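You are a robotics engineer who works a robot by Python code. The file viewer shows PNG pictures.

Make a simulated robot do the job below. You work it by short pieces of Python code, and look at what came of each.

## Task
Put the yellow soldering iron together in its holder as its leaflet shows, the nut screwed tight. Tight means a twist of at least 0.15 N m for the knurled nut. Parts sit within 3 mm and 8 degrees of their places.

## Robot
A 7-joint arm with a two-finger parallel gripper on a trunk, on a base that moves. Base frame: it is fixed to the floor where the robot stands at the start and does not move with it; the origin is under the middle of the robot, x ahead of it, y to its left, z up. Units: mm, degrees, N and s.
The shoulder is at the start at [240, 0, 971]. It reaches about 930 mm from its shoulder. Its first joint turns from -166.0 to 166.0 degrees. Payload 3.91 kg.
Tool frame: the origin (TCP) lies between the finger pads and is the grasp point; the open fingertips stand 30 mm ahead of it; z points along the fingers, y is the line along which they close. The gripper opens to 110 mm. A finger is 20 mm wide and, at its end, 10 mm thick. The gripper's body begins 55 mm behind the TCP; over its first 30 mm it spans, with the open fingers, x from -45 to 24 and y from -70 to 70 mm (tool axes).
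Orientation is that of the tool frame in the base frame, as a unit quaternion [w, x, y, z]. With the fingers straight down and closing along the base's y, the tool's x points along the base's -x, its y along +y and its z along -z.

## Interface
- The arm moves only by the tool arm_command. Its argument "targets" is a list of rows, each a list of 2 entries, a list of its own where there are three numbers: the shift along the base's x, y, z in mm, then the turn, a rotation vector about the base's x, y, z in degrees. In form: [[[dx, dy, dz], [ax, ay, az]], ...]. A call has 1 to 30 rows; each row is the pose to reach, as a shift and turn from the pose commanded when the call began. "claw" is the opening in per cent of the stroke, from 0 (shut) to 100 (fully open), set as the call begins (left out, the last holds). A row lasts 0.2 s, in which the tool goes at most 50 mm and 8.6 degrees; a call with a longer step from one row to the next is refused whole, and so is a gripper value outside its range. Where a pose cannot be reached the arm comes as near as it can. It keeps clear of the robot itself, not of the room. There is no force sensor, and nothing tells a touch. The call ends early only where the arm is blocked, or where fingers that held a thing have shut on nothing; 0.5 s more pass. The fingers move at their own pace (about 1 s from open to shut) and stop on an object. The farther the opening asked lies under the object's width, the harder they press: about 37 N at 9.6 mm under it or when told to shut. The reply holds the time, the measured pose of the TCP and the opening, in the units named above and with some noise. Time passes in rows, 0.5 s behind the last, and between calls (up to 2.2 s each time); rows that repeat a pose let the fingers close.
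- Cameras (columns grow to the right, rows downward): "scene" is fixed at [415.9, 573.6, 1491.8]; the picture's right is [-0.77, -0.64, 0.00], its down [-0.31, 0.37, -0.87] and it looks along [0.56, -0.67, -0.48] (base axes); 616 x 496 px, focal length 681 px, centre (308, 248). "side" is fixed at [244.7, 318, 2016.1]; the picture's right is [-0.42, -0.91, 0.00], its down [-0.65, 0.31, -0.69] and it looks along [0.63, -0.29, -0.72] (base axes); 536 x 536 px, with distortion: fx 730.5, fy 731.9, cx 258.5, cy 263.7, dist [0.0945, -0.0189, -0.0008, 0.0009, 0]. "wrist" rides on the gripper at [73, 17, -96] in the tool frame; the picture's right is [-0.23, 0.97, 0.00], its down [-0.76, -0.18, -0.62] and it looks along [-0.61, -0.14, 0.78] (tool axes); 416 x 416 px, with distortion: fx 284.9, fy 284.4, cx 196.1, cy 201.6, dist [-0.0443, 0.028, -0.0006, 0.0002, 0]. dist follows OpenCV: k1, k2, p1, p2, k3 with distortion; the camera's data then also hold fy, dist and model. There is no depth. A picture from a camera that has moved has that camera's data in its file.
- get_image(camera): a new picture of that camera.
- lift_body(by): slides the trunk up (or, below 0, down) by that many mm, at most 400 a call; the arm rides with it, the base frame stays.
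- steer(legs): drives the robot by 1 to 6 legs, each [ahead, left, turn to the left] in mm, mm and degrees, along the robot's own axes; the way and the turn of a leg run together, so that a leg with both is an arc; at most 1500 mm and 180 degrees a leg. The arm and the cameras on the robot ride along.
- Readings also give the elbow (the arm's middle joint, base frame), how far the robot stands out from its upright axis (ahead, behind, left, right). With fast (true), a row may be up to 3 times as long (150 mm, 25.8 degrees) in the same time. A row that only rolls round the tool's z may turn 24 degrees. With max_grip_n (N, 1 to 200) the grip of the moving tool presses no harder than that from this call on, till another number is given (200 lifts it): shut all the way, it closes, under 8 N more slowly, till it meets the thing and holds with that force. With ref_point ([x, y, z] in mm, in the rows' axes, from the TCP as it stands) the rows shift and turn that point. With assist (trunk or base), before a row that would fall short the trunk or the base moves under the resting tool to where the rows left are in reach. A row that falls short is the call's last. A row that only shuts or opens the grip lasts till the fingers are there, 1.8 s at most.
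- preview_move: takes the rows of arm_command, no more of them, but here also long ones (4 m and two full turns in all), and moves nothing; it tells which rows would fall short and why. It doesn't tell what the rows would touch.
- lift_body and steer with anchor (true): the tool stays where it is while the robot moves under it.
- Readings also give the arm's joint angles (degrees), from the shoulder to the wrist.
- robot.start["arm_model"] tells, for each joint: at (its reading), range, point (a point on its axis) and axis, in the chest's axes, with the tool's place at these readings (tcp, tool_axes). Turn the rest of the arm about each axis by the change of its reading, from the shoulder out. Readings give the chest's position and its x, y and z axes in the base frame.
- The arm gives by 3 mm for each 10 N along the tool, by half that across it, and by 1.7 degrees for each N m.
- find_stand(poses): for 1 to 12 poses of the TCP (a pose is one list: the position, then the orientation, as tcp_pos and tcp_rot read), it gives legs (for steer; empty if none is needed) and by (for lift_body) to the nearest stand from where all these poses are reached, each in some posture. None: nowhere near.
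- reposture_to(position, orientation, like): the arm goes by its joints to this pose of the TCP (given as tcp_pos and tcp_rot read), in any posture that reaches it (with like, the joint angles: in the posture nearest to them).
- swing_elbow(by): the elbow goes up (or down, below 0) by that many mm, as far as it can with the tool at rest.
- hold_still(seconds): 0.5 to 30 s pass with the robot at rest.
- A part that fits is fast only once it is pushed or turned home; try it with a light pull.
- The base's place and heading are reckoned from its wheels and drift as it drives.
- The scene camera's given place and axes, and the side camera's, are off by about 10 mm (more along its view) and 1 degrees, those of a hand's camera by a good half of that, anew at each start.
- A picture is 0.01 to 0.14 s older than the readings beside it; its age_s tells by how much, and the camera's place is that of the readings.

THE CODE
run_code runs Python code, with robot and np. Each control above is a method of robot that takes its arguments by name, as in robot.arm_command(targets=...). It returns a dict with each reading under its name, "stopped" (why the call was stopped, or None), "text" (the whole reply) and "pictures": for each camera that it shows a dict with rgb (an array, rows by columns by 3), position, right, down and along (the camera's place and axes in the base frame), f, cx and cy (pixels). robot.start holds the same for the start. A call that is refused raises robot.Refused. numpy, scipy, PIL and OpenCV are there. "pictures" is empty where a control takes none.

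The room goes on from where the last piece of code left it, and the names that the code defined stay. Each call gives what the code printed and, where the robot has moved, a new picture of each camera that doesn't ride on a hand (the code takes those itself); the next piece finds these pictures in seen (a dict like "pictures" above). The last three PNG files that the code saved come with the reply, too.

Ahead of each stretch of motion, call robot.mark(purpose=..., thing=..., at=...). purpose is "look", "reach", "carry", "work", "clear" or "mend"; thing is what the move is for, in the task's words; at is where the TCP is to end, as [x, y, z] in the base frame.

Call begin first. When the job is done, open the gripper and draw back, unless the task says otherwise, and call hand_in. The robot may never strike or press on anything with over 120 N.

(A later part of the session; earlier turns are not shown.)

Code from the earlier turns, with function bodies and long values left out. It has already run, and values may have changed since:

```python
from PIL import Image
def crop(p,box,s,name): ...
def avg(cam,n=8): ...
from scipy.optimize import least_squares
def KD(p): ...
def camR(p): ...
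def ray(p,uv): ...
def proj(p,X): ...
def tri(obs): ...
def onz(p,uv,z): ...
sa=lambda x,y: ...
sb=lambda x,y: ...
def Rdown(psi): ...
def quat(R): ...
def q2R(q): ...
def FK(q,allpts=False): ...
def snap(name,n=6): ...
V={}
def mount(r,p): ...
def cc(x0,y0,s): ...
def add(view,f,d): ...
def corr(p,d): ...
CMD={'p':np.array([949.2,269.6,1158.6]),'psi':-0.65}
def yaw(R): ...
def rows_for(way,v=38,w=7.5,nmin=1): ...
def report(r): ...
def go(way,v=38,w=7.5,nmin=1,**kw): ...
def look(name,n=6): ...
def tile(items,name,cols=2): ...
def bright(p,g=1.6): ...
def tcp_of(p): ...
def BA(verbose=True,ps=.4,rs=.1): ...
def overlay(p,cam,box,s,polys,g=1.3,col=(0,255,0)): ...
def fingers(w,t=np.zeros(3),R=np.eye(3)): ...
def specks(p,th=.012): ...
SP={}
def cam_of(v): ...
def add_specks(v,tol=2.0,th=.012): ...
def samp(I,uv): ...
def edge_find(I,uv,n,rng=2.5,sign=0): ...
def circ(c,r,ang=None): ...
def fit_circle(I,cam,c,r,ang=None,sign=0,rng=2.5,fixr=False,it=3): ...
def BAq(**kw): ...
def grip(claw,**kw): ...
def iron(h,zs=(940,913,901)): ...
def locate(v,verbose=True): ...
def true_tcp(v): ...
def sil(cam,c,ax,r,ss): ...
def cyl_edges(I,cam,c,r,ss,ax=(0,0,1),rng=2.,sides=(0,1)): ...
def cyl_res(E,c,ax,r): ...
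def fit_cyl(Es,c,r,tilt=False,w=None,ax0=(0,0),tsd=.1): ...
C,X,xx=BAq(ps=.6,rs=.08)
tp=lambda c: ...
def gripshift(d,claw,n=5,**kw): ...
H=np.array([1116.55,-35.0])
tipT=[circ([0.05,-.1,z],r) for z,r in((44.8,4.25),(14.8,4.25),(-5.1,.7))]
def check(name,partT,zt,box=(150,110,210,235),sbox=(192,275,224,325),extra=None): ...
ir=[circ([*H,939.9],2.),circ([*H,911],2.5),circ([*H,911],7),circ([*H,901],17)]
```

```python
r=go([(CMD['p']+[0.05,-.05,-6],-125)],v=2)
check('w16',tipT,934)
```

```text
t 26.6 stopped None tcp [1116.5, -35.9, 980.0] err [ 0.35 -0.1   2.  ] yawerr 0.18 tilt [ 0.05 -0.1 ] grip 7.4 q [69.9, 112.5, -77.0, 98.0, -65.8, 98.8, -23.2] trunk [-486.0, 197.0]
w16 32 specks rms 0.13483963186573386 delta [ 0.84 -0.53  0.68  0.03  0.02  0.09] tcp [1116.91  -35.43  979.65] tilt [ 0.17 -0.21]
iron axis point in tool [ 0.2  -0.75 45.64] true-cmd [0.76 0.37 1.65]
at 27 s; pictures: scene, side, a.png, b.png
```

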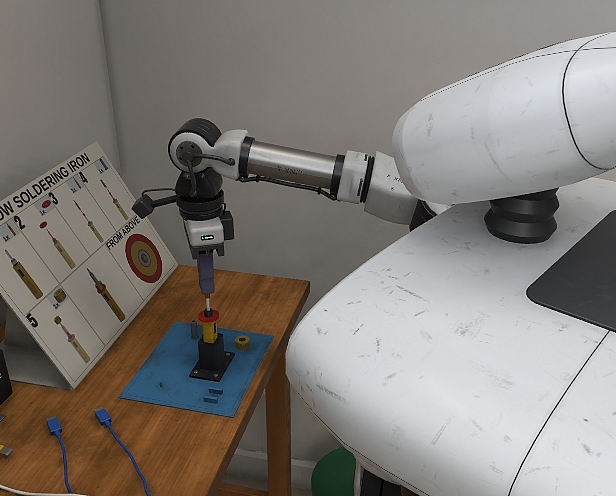

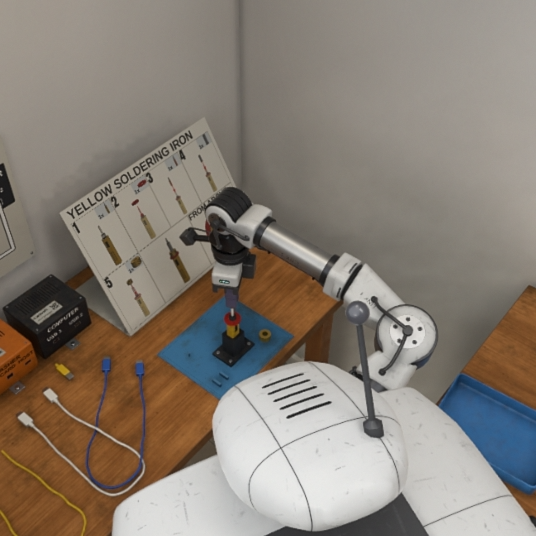

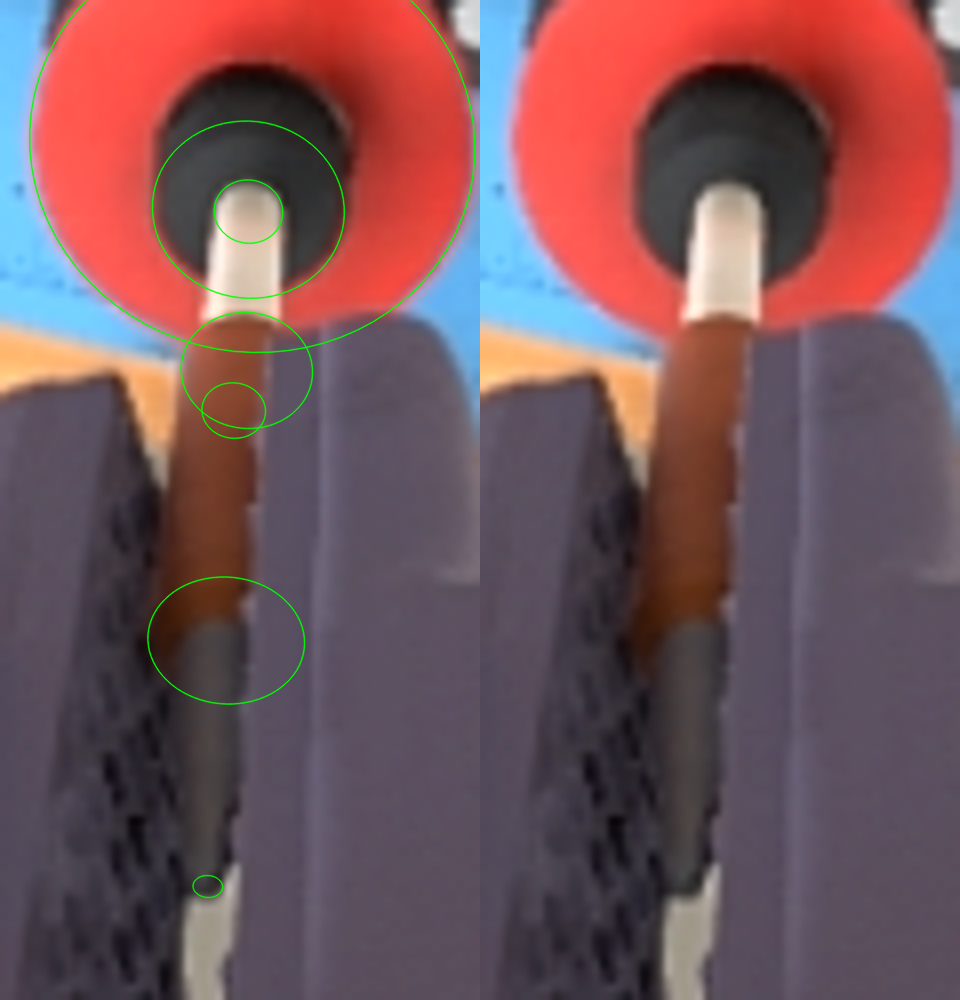

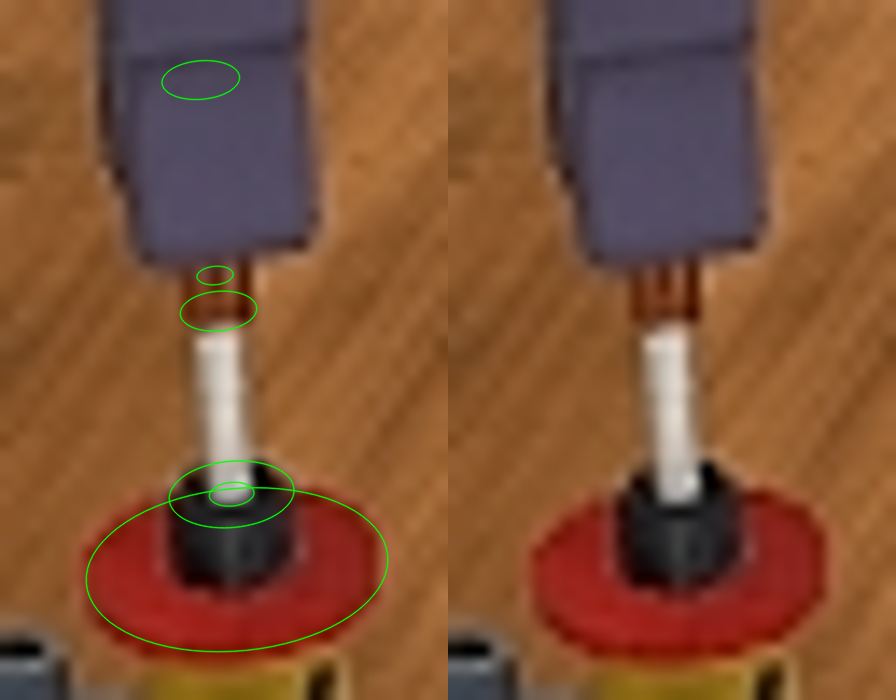

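```python
r=go([(CMD['p']+[-0.25,.25,-4],-125),(CMD['p']+[-0.25,.25,-24],-125)],v=5)
check('w17',tipT,912)
```

```text
t 28.1 stopped None tcp [1116.3, -34.8, 957.2] err [0.4  0.75 3.2 ] yawerr 0.18 tilt [ 0.21 -0.15] grip 7.4 q [70.3, 111.0, -78.5, 100.3, -67.4, 96.8, -22.3] trunk [-486.0, 197.0]
w17 36 specks rms 0.16214607456823876 delta [-0.03  0.06  0.03 -0.08 -0.01  0.13] tcp [1116.6   -34.42  957.19] tilt [ 0.05 -0.17]
iron axis point in tool [-0.42  0.18 45.19] true-cmd [0.7  1.13 3.19]
at 28 s; pictures: scene, side, a.png, b.png
```

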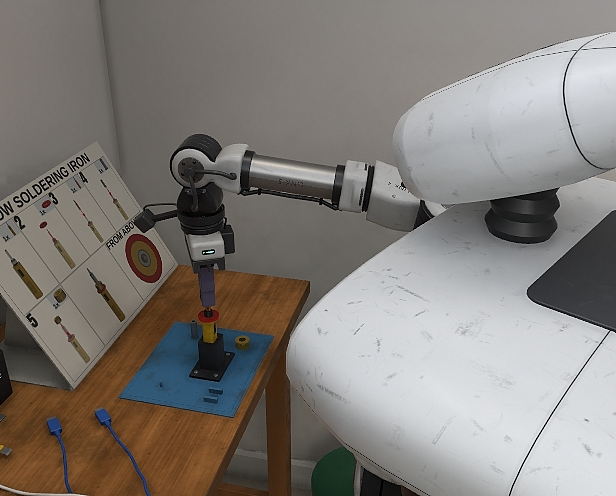

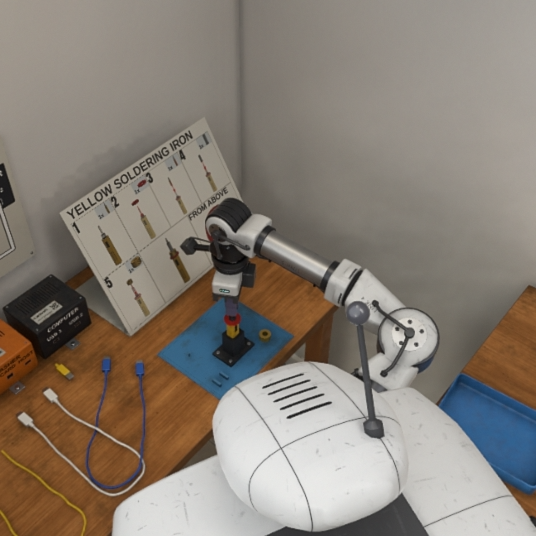

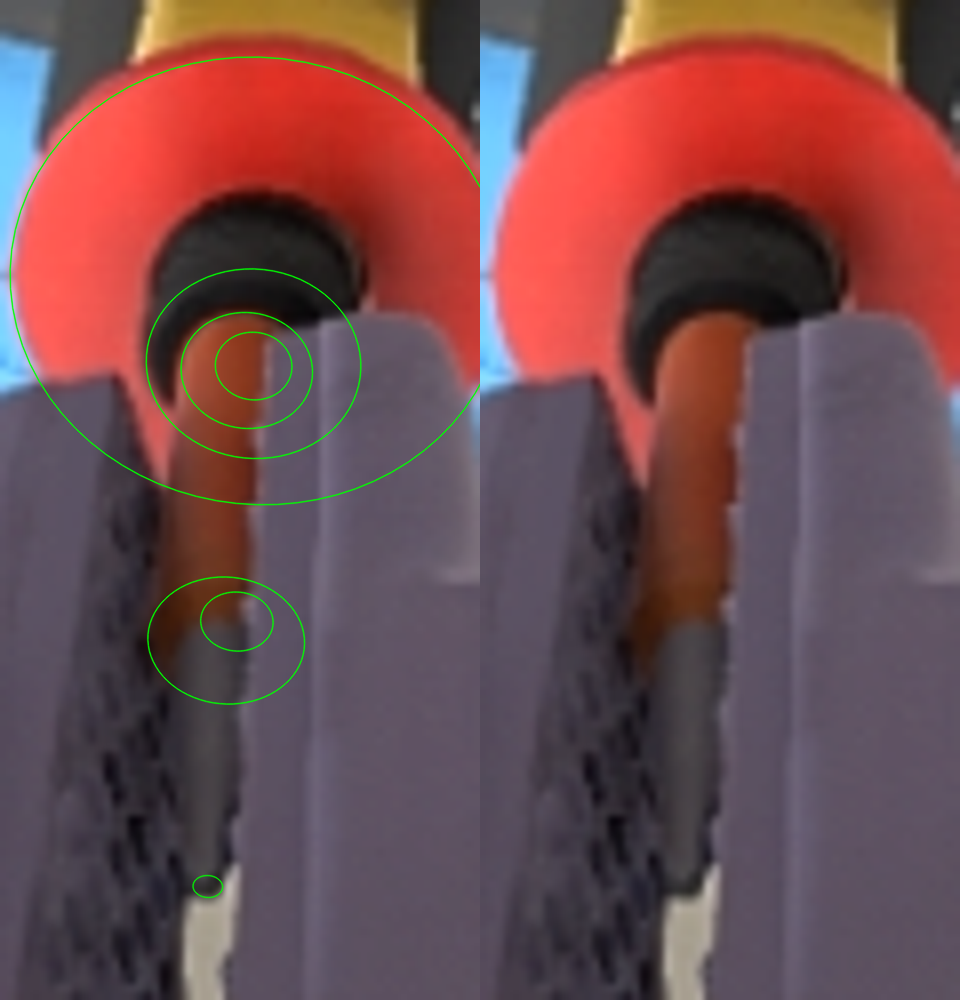

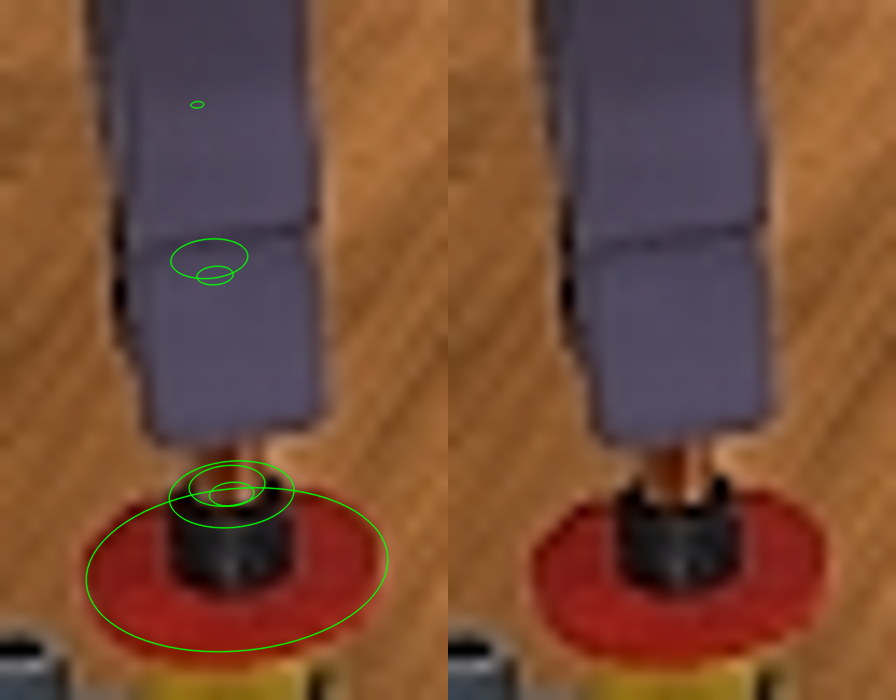

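```python
robot.mark(purpose='work',thing='copper tip',at=[1116.5,-35,956])
r=go([(CMD['p']+[0,-.2,-2.5],-125)],v=1.5)
check('w18',tipT,912)
tile([(bright(V[k],1.6),(196,296,222,326),16) for k in('S10','S17','S18')],'c.png',3)
```

```text
t 28.6 stopped None tcp [1116.4, -34.7, 957.1] err [0.5  1.05 5.6 ] yawerr 0.18 tilt [ 0.26 -0.25] grip 7.4 q [70.3, 110.9, -78.5, 100.4, -67.5, 96.7, -22.2] trunk [-486.0, 197.0]
w18 37 specks rms 0.12317797775912027 delta [-0.26  0.21  0.04 -0.04  0.03  0.16] tcp [1116.52  -34.25  957.13] tilt [ 0.22 -0.18]
iron axis point in tool [-0.58  0.23 45.13] true-cmd [0.62 1.5  5.63]
at 29 s; pictures: scene, side, a.png, b.png, c.png
```

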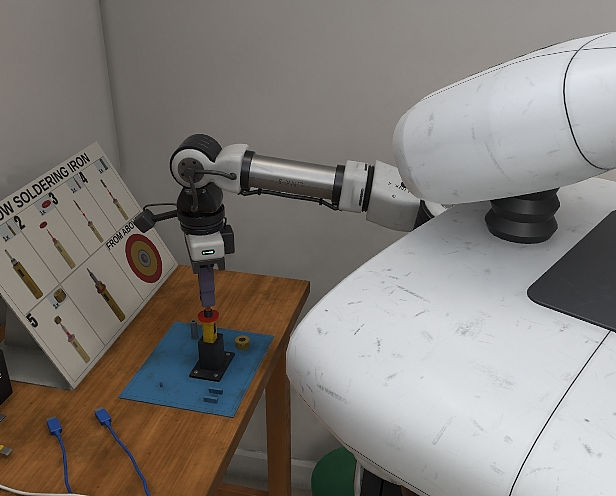

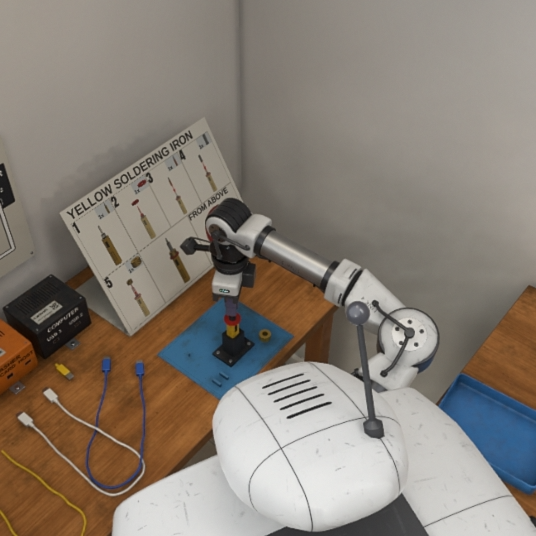

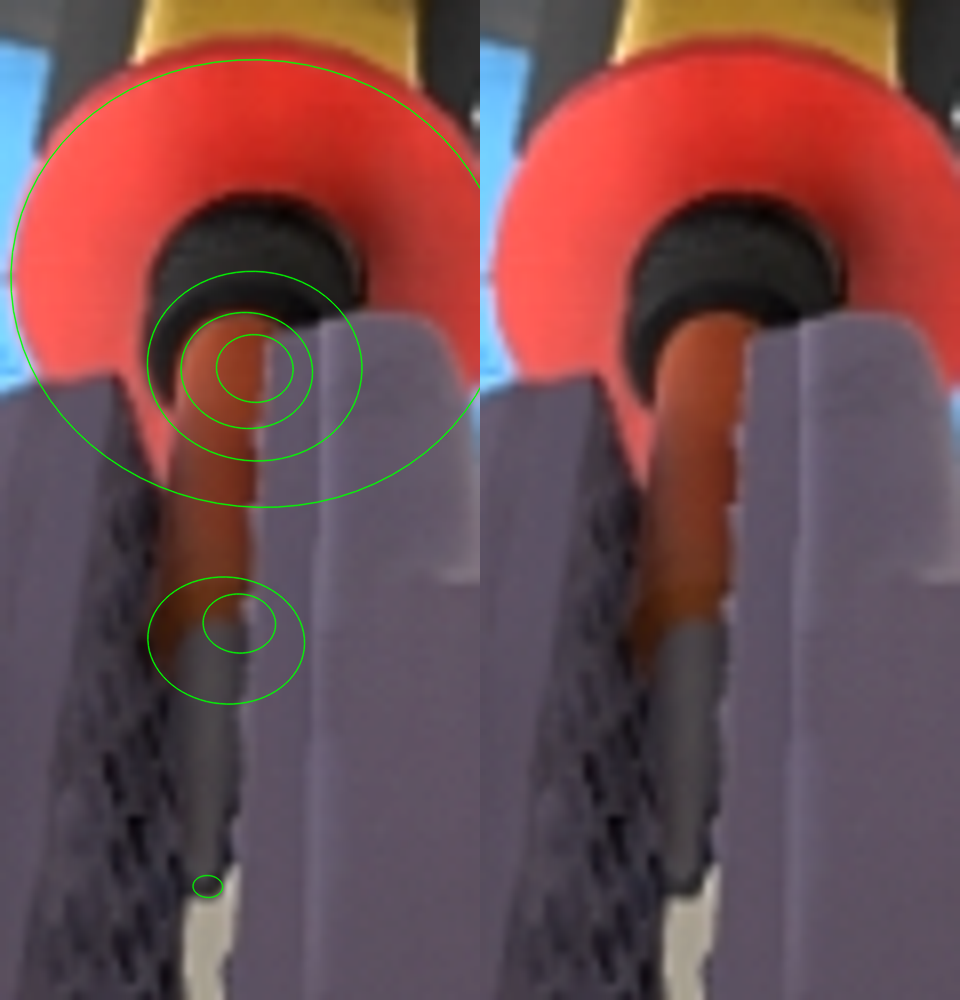

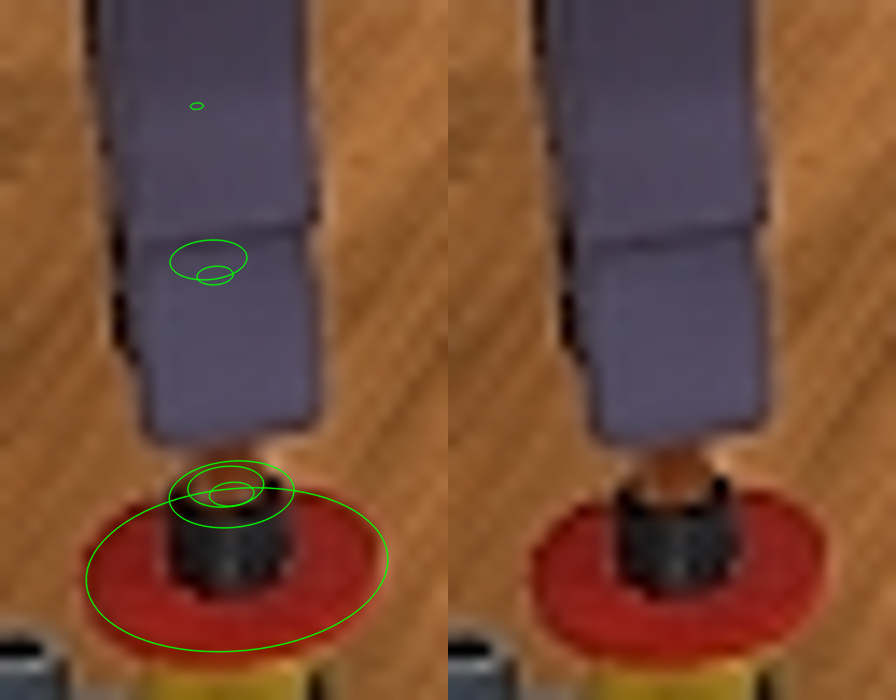

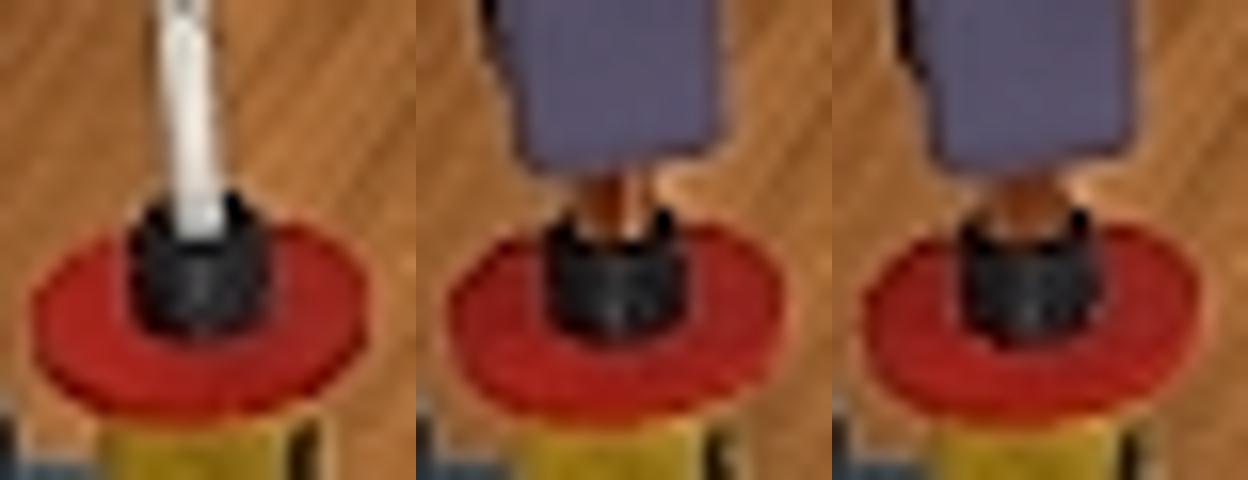

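```python
c0=np.array([*X['sleevetop'][:2],820.])
Es=[cyl_edges(V[v]['float'],C[v],c0,5.7,np.linspace(-10,11,30)) for v in('w6','w9','w10','w17','S')]
SL,_,rr=fit_cyl(Es,c0,5.7,w=[1,1,1,1,.7])
for v in('w6','w9','w10','w17'):
    I=V[v]['float'][...,0];print(fit_circle(I,C[v],X['sleevetop'],5.6,sign=-1,rng=2),fit_circle(I,C[v],X['sleevetop'],3.,sign=1,rng=2))
robot.mark(purpose='clear',thing='copper tip',at=[1116,-35,1003])
r=gripshift(np.array([0,.1,3.8]),33,n=3)
robot.mark(purpose='reach',thing='steel sleeve',at=[1201,-72,848])
r=go([([1116,-35.6,997],-125),([1130,-41,1008],-125),([1185,-65,1000],-125),([1201,-72.3,965],-125),([1201,-72.3,875],-125)],v=30)
p=look('w19');locate('w19')
t,R=true_tcp('w19');print('sleeve in tool',R.T@(np.array([SL[0],SL[1],824])-t))
crop(bright(p,1.3),(0,0,416,416),2.5,'c.png')
V['S19']=avg('scene',6);V['D19']=avg('side',6)
```

```text
centre [1200.92  -71.83  820.  ] tilt [-0. -0.] radii [5.77 5.68 5.36 5.71 5.52] mean res [ 0.15  0.07 -0.06 -0.01 -0.06] sd [0.5  0.36 0.21 0.44 0.28]
(array([1200.86,  -72.01,  835.19]), np.float64(5.662050790689923), 0.08559049382199149) (array([1200.88,  -72.05,  835.19]), np.float64(2.806410961763378), 0.08461194366694287)
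(array([1200.95,  -72.03,  835.19]), np.float64(5.635022322773123), 0.07032833995504945) (array([1200.96,  -71.98,  835.19]), np.float64(2.81167851873268), 0.06814037230747946)
(array([1200.9 ,  -72.13,  835.19]), np.float64(5.611917449756158), 0.08799349726504158) (array([1200.92,  -72.18,  835.19]), np.float64(2.7023715373715693), 0.08093007983545274)
(array([1200.94,  -71.91,  835.19]), np.float64(5.643448454460215), 0.07576443937209068) (array([1200.93,  -71.89,  835.19]), np.float64(2.7745566861444093), 0.06578785435677129)
t 29.3 stopped None tcp [1116.0, -34.8, 955.6] err [0.1  0.85 0.3 ] yawerr 0.18 tilt [ 0.26 -0.25] grip 36.0 q [70.4, 110.9, -78.5, 100.5, -67.5, 96.6, -22.2] trunk [-486.0, 197.0]
t 31.7 stopped None tcp [1200.5, -71.3, 875.5] err [-0.5  1.   0.5] yawerr 0.18 tilt [ 0.05 -0.1 ] grip 36.0 q [60.4, 103.6, -88.7, 84.2, -76.6, 92.6, -31.5] trunk [-486.0, 197.0]
w19 22 specks rms 0.08960326385108494 delta [ 0.24 -0.82 -1.36  0.13  0.01  0.08] tcp [1200.94  -71.8   875.5 ] tilt [0.25 0.02]
sleeve in tool [-0.18 -0.17 51.5 ]
at 32 s; pictures: scene, side, c.png
```

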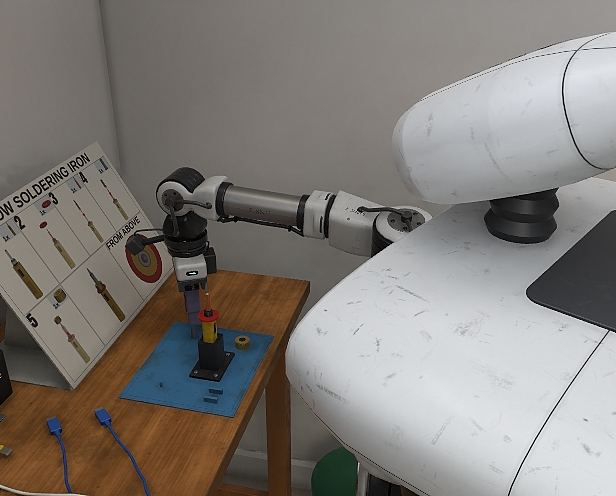

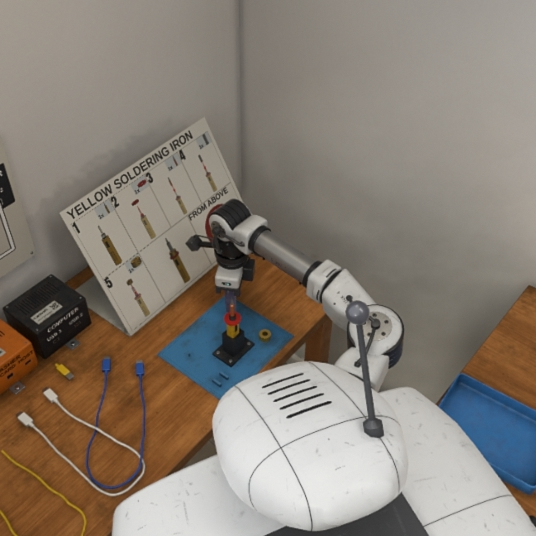

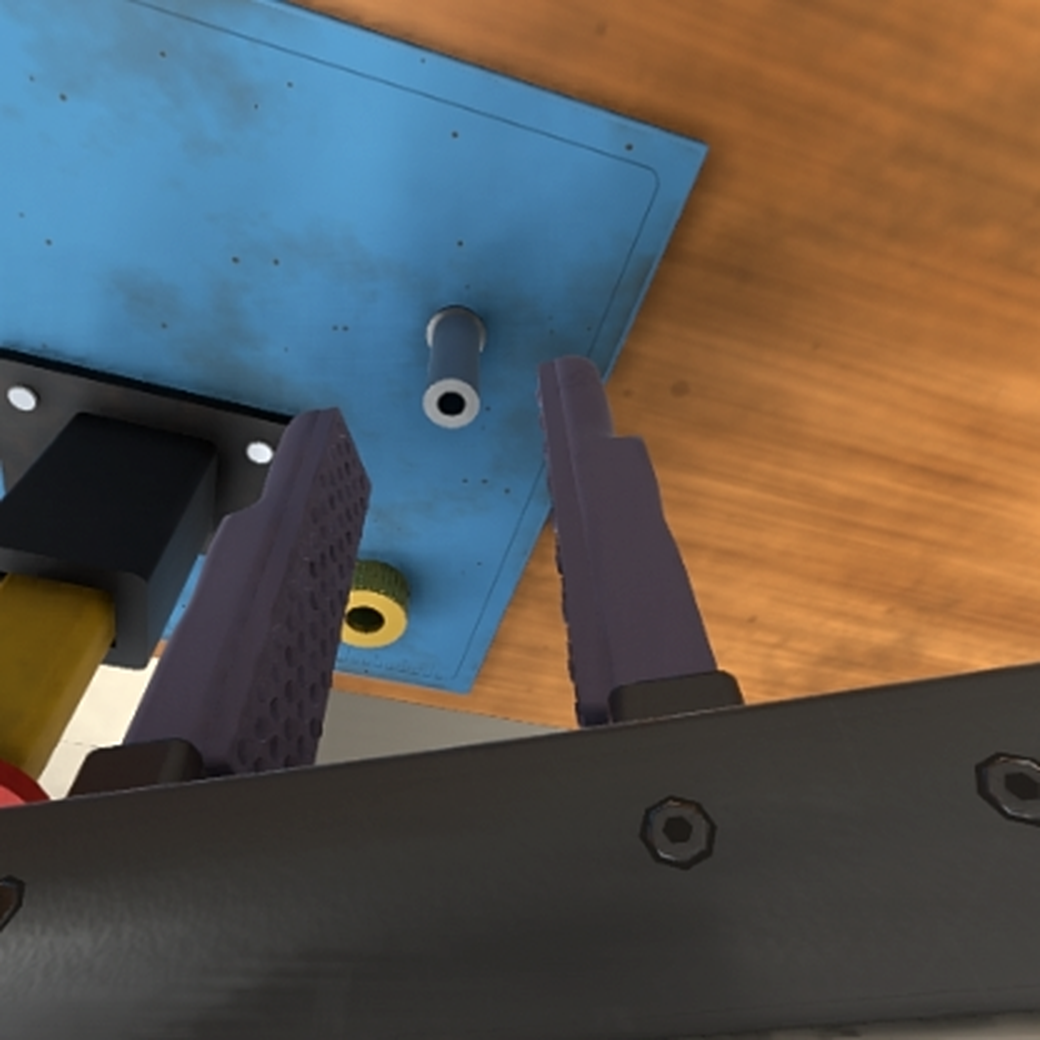

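```python
SL=np.array([1200.92,-72.0])
I=V['w19']['float'][...,0];print(fit_circle(I,C['w19'],X['sleevetop'],5.6,sign=-1,rng=2))
r=go([([1200.6,-72.4,847],-125)],v=11,claw=19)
p=look('w20');locate('w20')
t,R=true_tcp('w20');e=R.T@(np.array([SL[0],SL[1],826])-t);print('sleeve in tool',e)
I=V['w20']['float'][...,0];print(fit_circle(I,C['w20'],X['sleevetop'],5.6,sign=-1,rng=2))
if np.hypot(*e[:2])<2:
    d=R@np.array([e[0],e[1],0]);d[2]=0
    r=gripshift(d*.8,0,n=4,max_grip_n=16)
    p=look('w21');locate('w21')
    t,R=true_tcp('w21');print('sleeve in tool',R.T@(np.array([SL[0],SL[1],801.5])-t),R.T@(np.array([SL[0],SL[1],835.2])-t))
    sl=[circ([*SL,z],r) for z,r in((802.5,6.7),(835.2,5.65),(835.2,2.8))]
    Image.fromarray(np.hstack([overlay(V['w20'],C['w20'],(150,130,210,215),8,sl,1.8),overlay(p,C['w21'],(150,130,210,215),8,sl,1.8),overlay(p,C['w21'],(150,130,210,215),8,[],1.8)])).save('a.png')
ir=[circ([*H,962.2],.7),circ([*H,942.3],4.25),circ([*H,912.3],4.25),circ([*H,911],7),circ([*H,901],17)]
Image.fromarray(np.hstack([overlay(V['S19'],C['S'],(192,275,224,325),14,ir,1.5),overlay(V['S19'],C['S'],(192,275,224,325),14,[],1.5),overlay(V['D19'],C['D'],(216,285,248,335),14,ir,1.5)])).save('b.png')
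```

```text
(array([1200.69,  -72.01,  835.19]), np.float64(5.657939240073954), 0.06164580549765275)
t 33.0 stopped None tcp [1200.0, -72.5, 847.4] err [-0.6 -0.1  0.4] yawerr 0.03 tilt [0. 0.] grip 21.2 q [60.8, 101.7, -90.4, 85.7, -78.3, 90.5, -30.8] trunk [-486.0, 197.0]
w20 15 specks rms 0.14116488479463896 delta [ 0.09  0.11 -1.29 -0.   -0.09  0.04] tcp [1199.74  -71.65  848.01] tilt [ 0.04 -0.07]
sleeve in tool [ 0.41  1.14 22.01]
(array([1200.79,  -71.99,  835.19]), np.float64(5.620967261470892), 0.058297670550654365)
t 34.5 stopped None tcp [1200.5, -72.3, 848.7] err [-1.03  0.36  1.7 ] yawerr 0.03 tilt [ 0.05 -0.1 ] grip 10.3 q [60.6, 101.7, -90.5, 85.4, -78.4, 90.4, -31.0] trunk [-486.0, 197.0]
w21 4 specks rms 1.9280149795870096 delta [ 0.01  1.74  0.11 -0.01 -0.05 -0.04] tcp [1201.17  -71.85  847.24] tilt [ 0.01 -0.06]
sleeve in tool [-0.24 -0.16 45.74] [-0.26 -0.13 12.04]
at 35 s; pictures: scene, side, a.png, b.png
```

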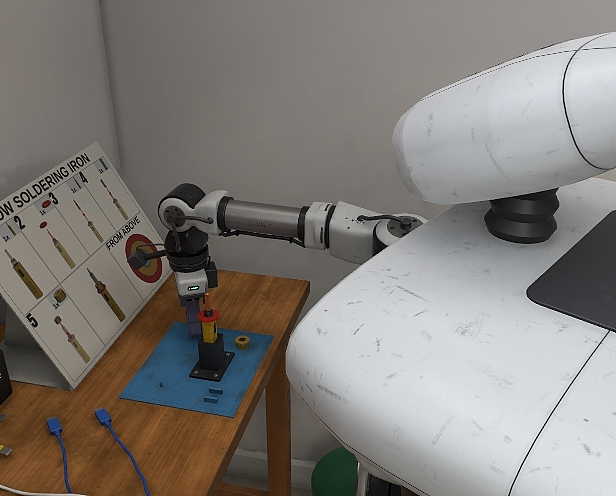

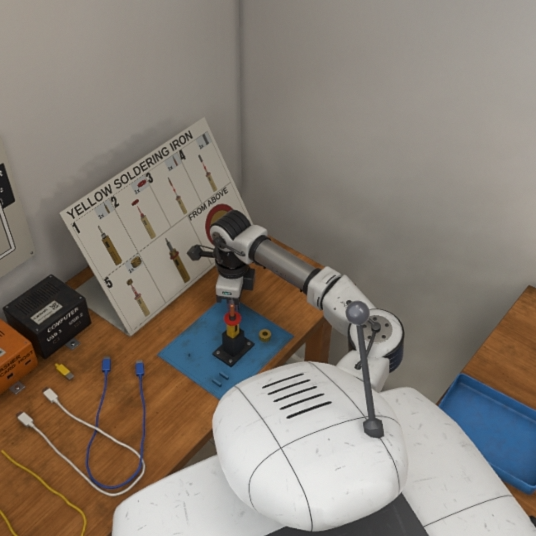

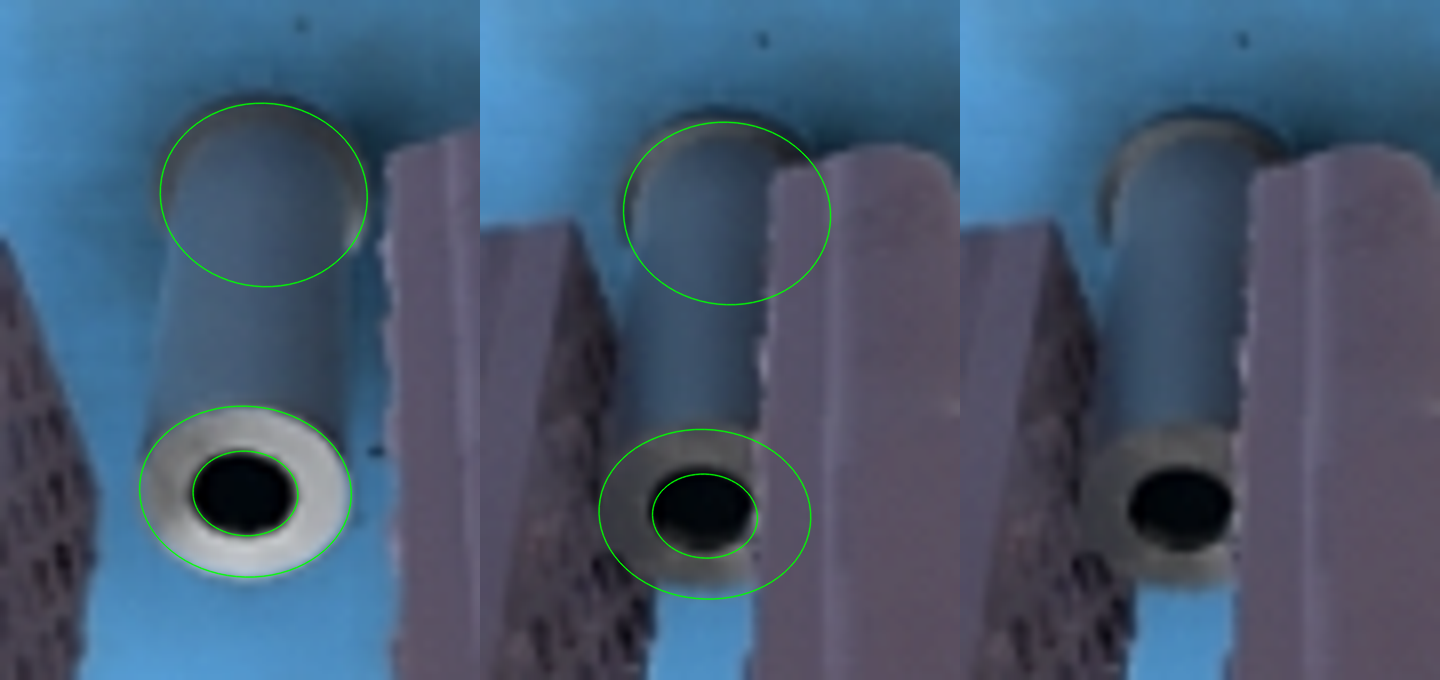

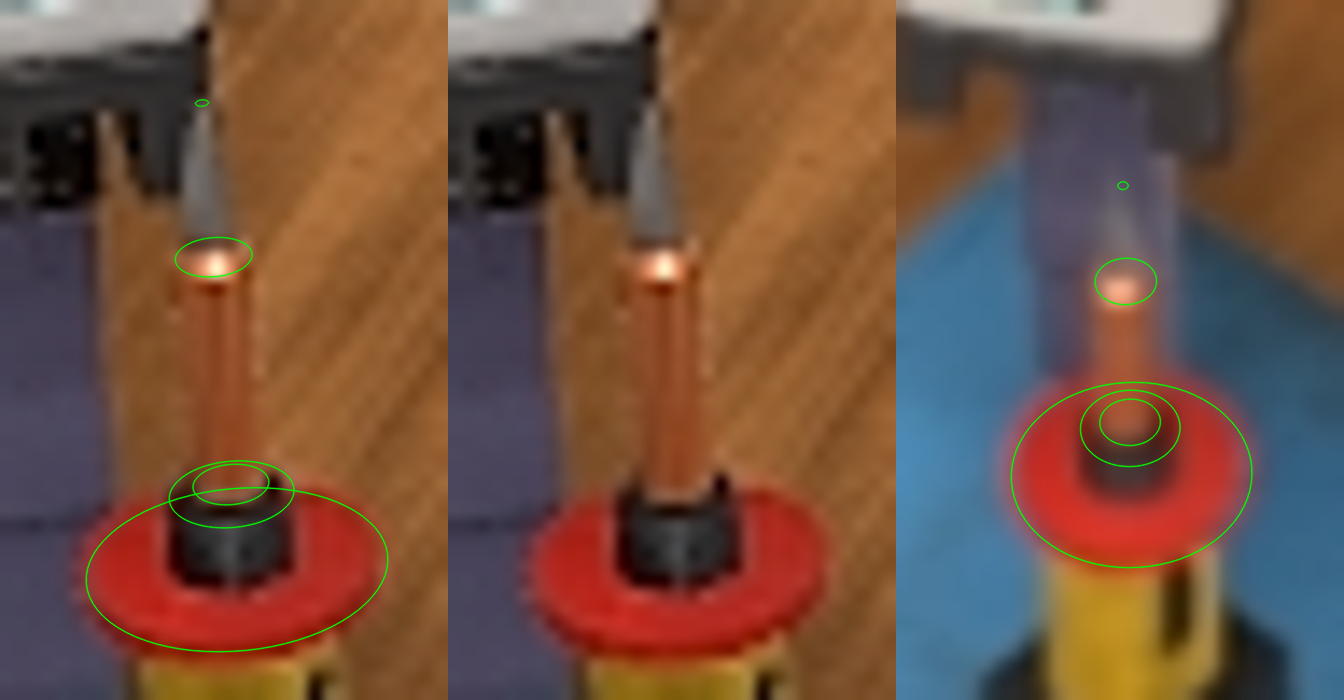

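```python
def locate(v,verbose=True):
    cam=corr(V[v],xx[12:18]);ks=[k for k in SP if k in X];A=np.array([X[k] for k in ks])
    U=np.array(specks(V[v]));Q=np.array([onz(cam,uv,X['matF'][2]) for uv in U])
    Dd=(A[None]-Q[:,None])[...,:2];cand=Dd[np.linalg.norm(Dd,axis=2)<5]
    sh=cand[np.argmax([(np.linalg.norm(cand-c,axis=1)<1.).sum() for c in cand])]
    for it in range(2):
        d=np.linalg.norm(Dd-sh,axis=2);ok=d.min(1)<(1.3,.9)[it];P=A[d.argmin(1)][ok];u=U[ok]
        s=least_squares(lambda d:np.r_[((proj(corr(V[v],xx[12:18]+d),P)-u)/.15).ravel(),d/[.7,.7,.7,.08,.08,.08]],np.zeros(6),loss='soft_l1')
        c=corr(V[v],xx[12:18]+s.x);C[v]=c
        Q=np.array([onz(c,uv,X['matF'][2]) for uv in U]);Dd=(A[None]-Q[:,None])[...,:2];sh=0
    if verbose: print(v,len(P),'specks rms %.2f'%(np.std(s.fun[:-6])*.15),'delta',s.x,'tcp',true_tcp(v)[0],'tilt',np.degrees(true_tcp(v)[1][:2,2]))
    return c
locate('w21');t,R=true_tcp('w21');zt=t[2]-835.2
print(fit_circle(V['w21']['float'][...,0],C['T'],[0,0,zt],2.8,sign=1,rng=2))
slT=[circ([0,-.15,z],r) for z,r in((zt+33.7,6.9),(zt,5.65),(zt,2.8))]
ir=[circ([*H,961.2],.7),circ([*H,941.3],4.25),circ([*H,911.3],4.25),circ([*H,911],7),circ([*H,901],17)]
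robot.mark(purpose='carry',thing='steel sleeve',at=[1116.5,-35,958])
r=go([([1201.5,-72.6,915],-125),([1190,-68,990],-125),([1155,-52,1022],-125),([1118,-36.5,1024],-125),([1116.0,-35.6,1013],-125)],v=28)
check('w22',slT,961,box=(150,95,210,220),sbox=(190,262,224,322))
```

```text
w21 14 specks rms 0.11 delta [ 0.08  2.26 -0.41  0.03 -0.03  0.05] tcp [1201.24  -71.93  847.92] tilt [ 0.09 -0.08]
(array([-0.25, -0.36, 12.72]), np.float64(2.8054567420942567), 0.07013922542478533)
t 37.0 stopped None tcp [1116.6, -34.4, 1014.9] err [0.6 1.2 1.9] yawerr 0.03 tilt [ 0.05 -0.1 ] grip 10.3 q [69.5, 114.7, -74.4, 95.0, -63.5, 101.9, -24.0] trunk [-486.0, 197.0]
w22 31 specks rms 0.18 delta [-0.11  0.74  0.72 -0.07 -0.04  0.06] tcp [1115.35  -34.46 1014.15] tilt [-0.01 -0.06]
iron axis point in tool [ 0.3   1.27 53.15] true-cmd [-0.65  1.14  1.15]
at 37 s; pictures: scene, side, a.png, b.png
```

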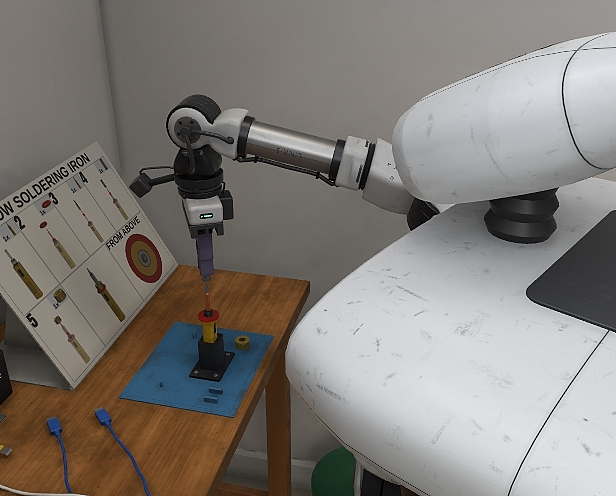

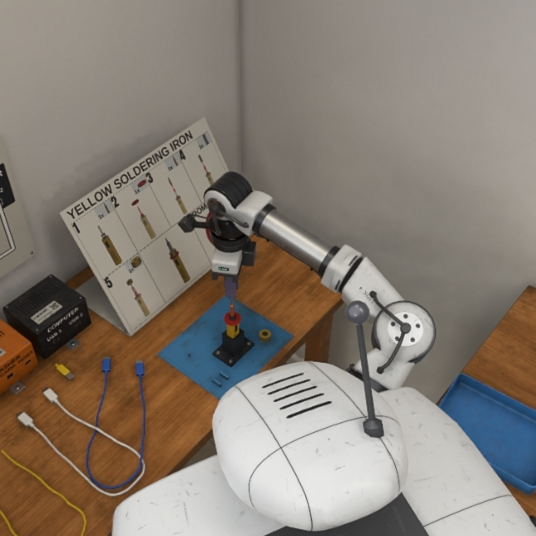

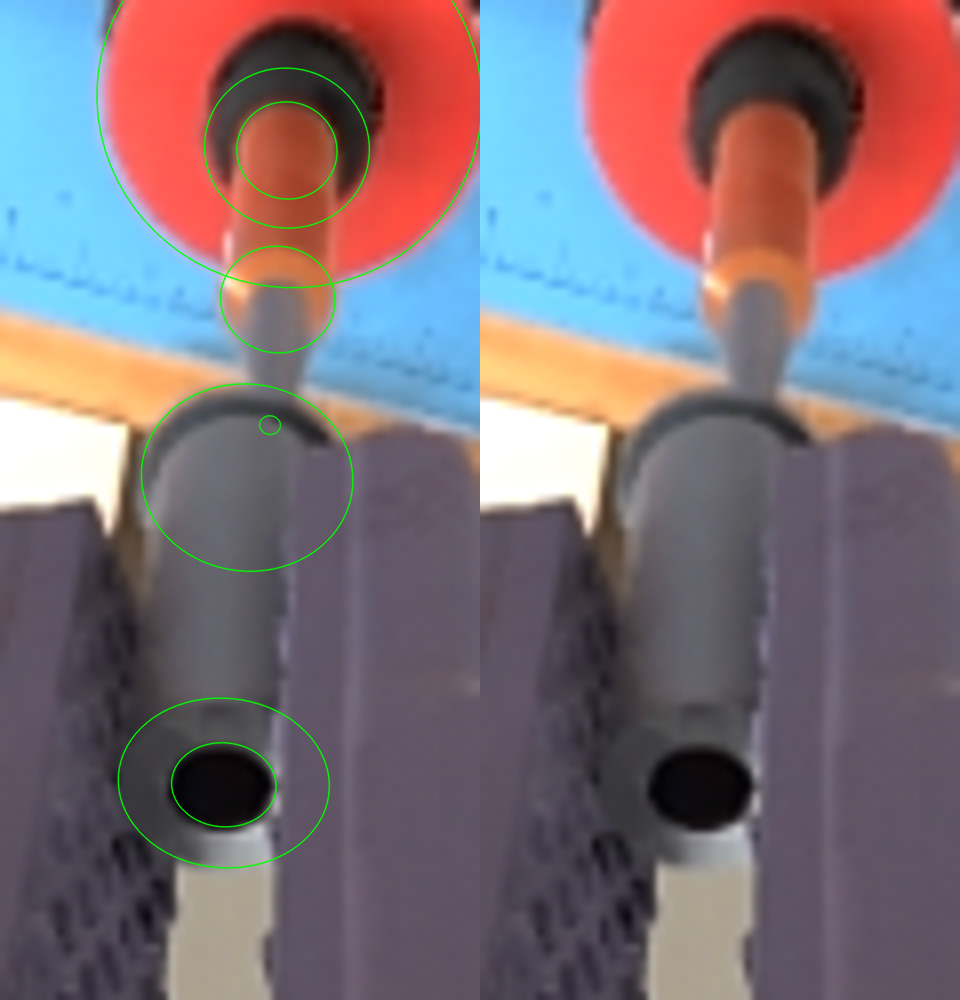

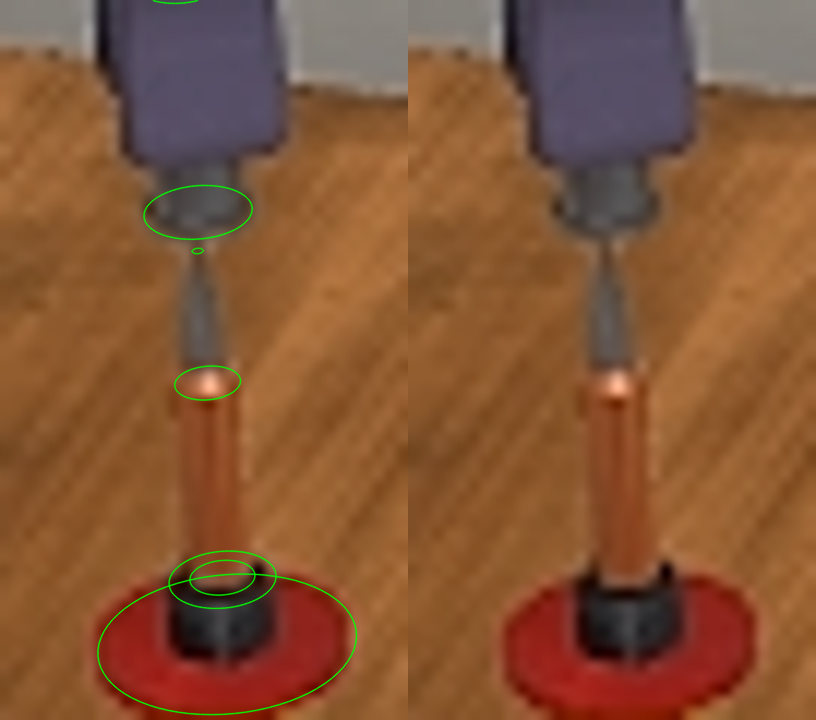

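```python
slT=[circ([-.2,-.3,z],r) for z,r in((zt+33.7,6.8),(zt,5.65),(zt,2.8))]
r=go([([1116.4,-35.65,1008],-125),([1116.4,-35.65,989.5],-125)],v=5)
check('w23',slT,942,box=(150,95,210,220),sbox=(190,262,224,322))
```

```text
t 38.5 stopped None tcp [1115.6, -35.4, 991.2] err [-0.8   0.25  1.7 ] yawerr 0.03 tilt [0. 0.] grip 10.3 q [69.8, 113.0, -76.0, 97.0, -65.1, 100.0, -23.5] trunk [-486.0, 197.0]
w23 30 specks rms 0.15 delta [-0.34 -0.49 -1.38  0.02 -0.1   0.02] tcp [1116.34  -36.08  990.76] tilt [ 0.04 -0.01]
iron axis point in tool [ 0.99 -0.47 48.76] true-cmd [-0.06 -0.43  1.26]
at 39 s; pictures: scene, side, a.png, b.png
```

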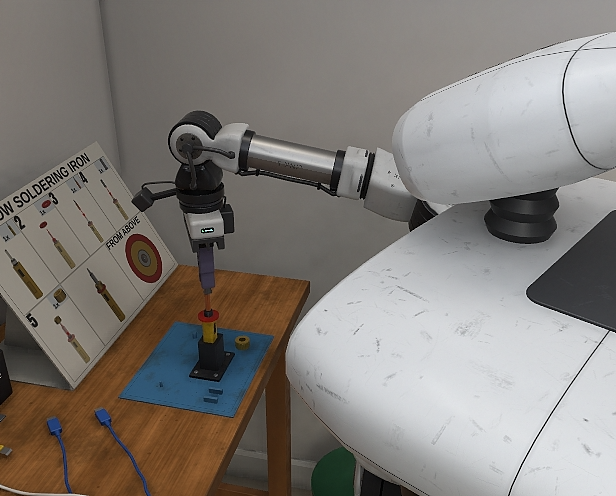

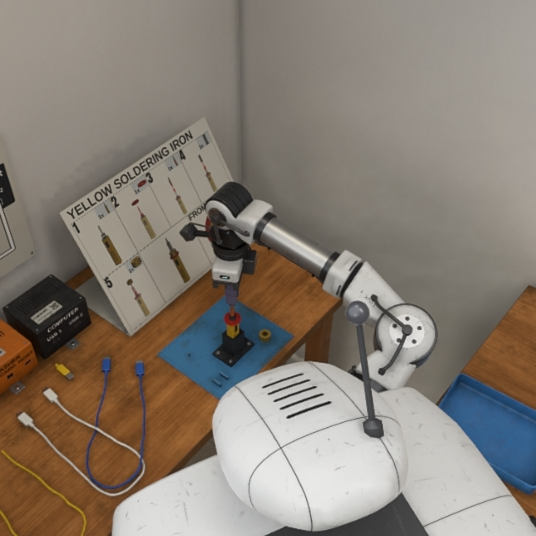

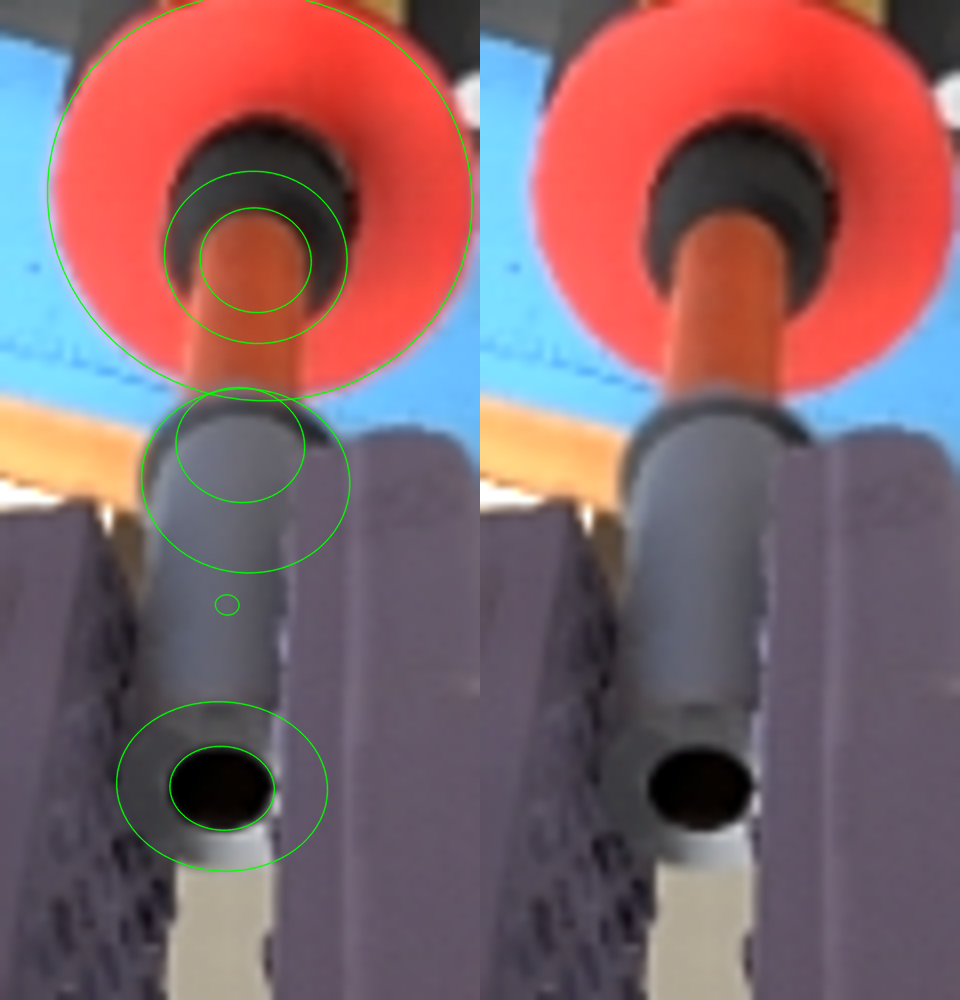

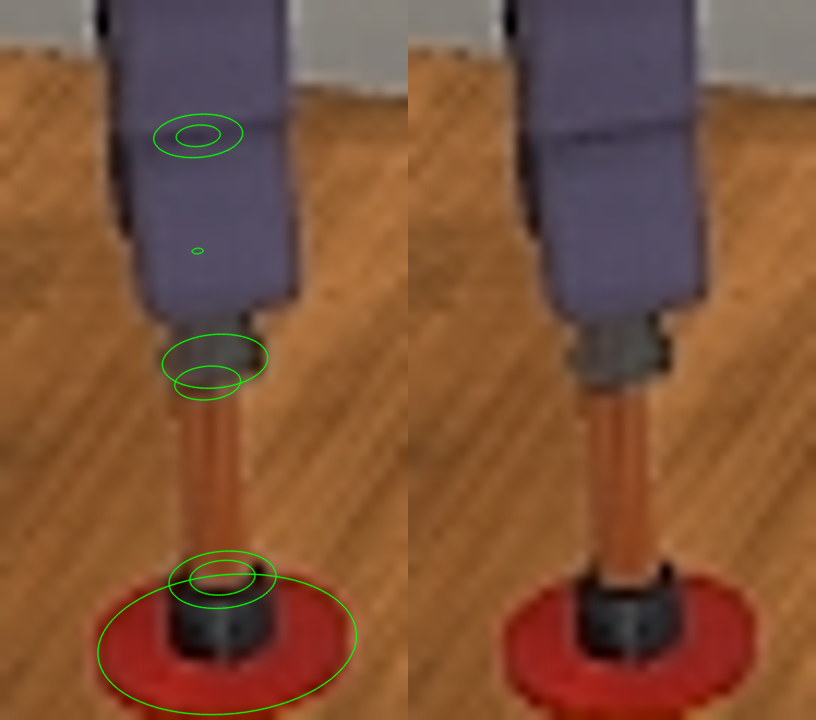

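```python
r=go([(CMD['p']+[.45,.8,-.5],-125),(CMD['p']+[.45,.8,-8],-125)],v=2)
check('w24',slT,936,box=(150,95,210,220),sbox=(190,262,224,322))
```

```text
t 40.1 stopped None tcp [1117.0, -33.8, 982.8] err [0.15 1.05 1.3 ] yawerr 0.03 tilt [0. 0.] grip 10.3 q [69.8, 112.5, -76.6, 97.9, -65.6, 99.2, -22.9] trunk [-486.0, 197.0]
w24 30 specks rms 0.12 delta [ 1.47  0.56 -0.01 -0.02 -0.03  0.06] tcp [1116.52  -33.84  982.58] tilt [-0.01 -0.01]
iron axis point in tool [-0.92  0.69 46.58] true-cmd [-0.33  1.01  1.08]
at 40 s; pictures: scene, side, a.png, b.png
```

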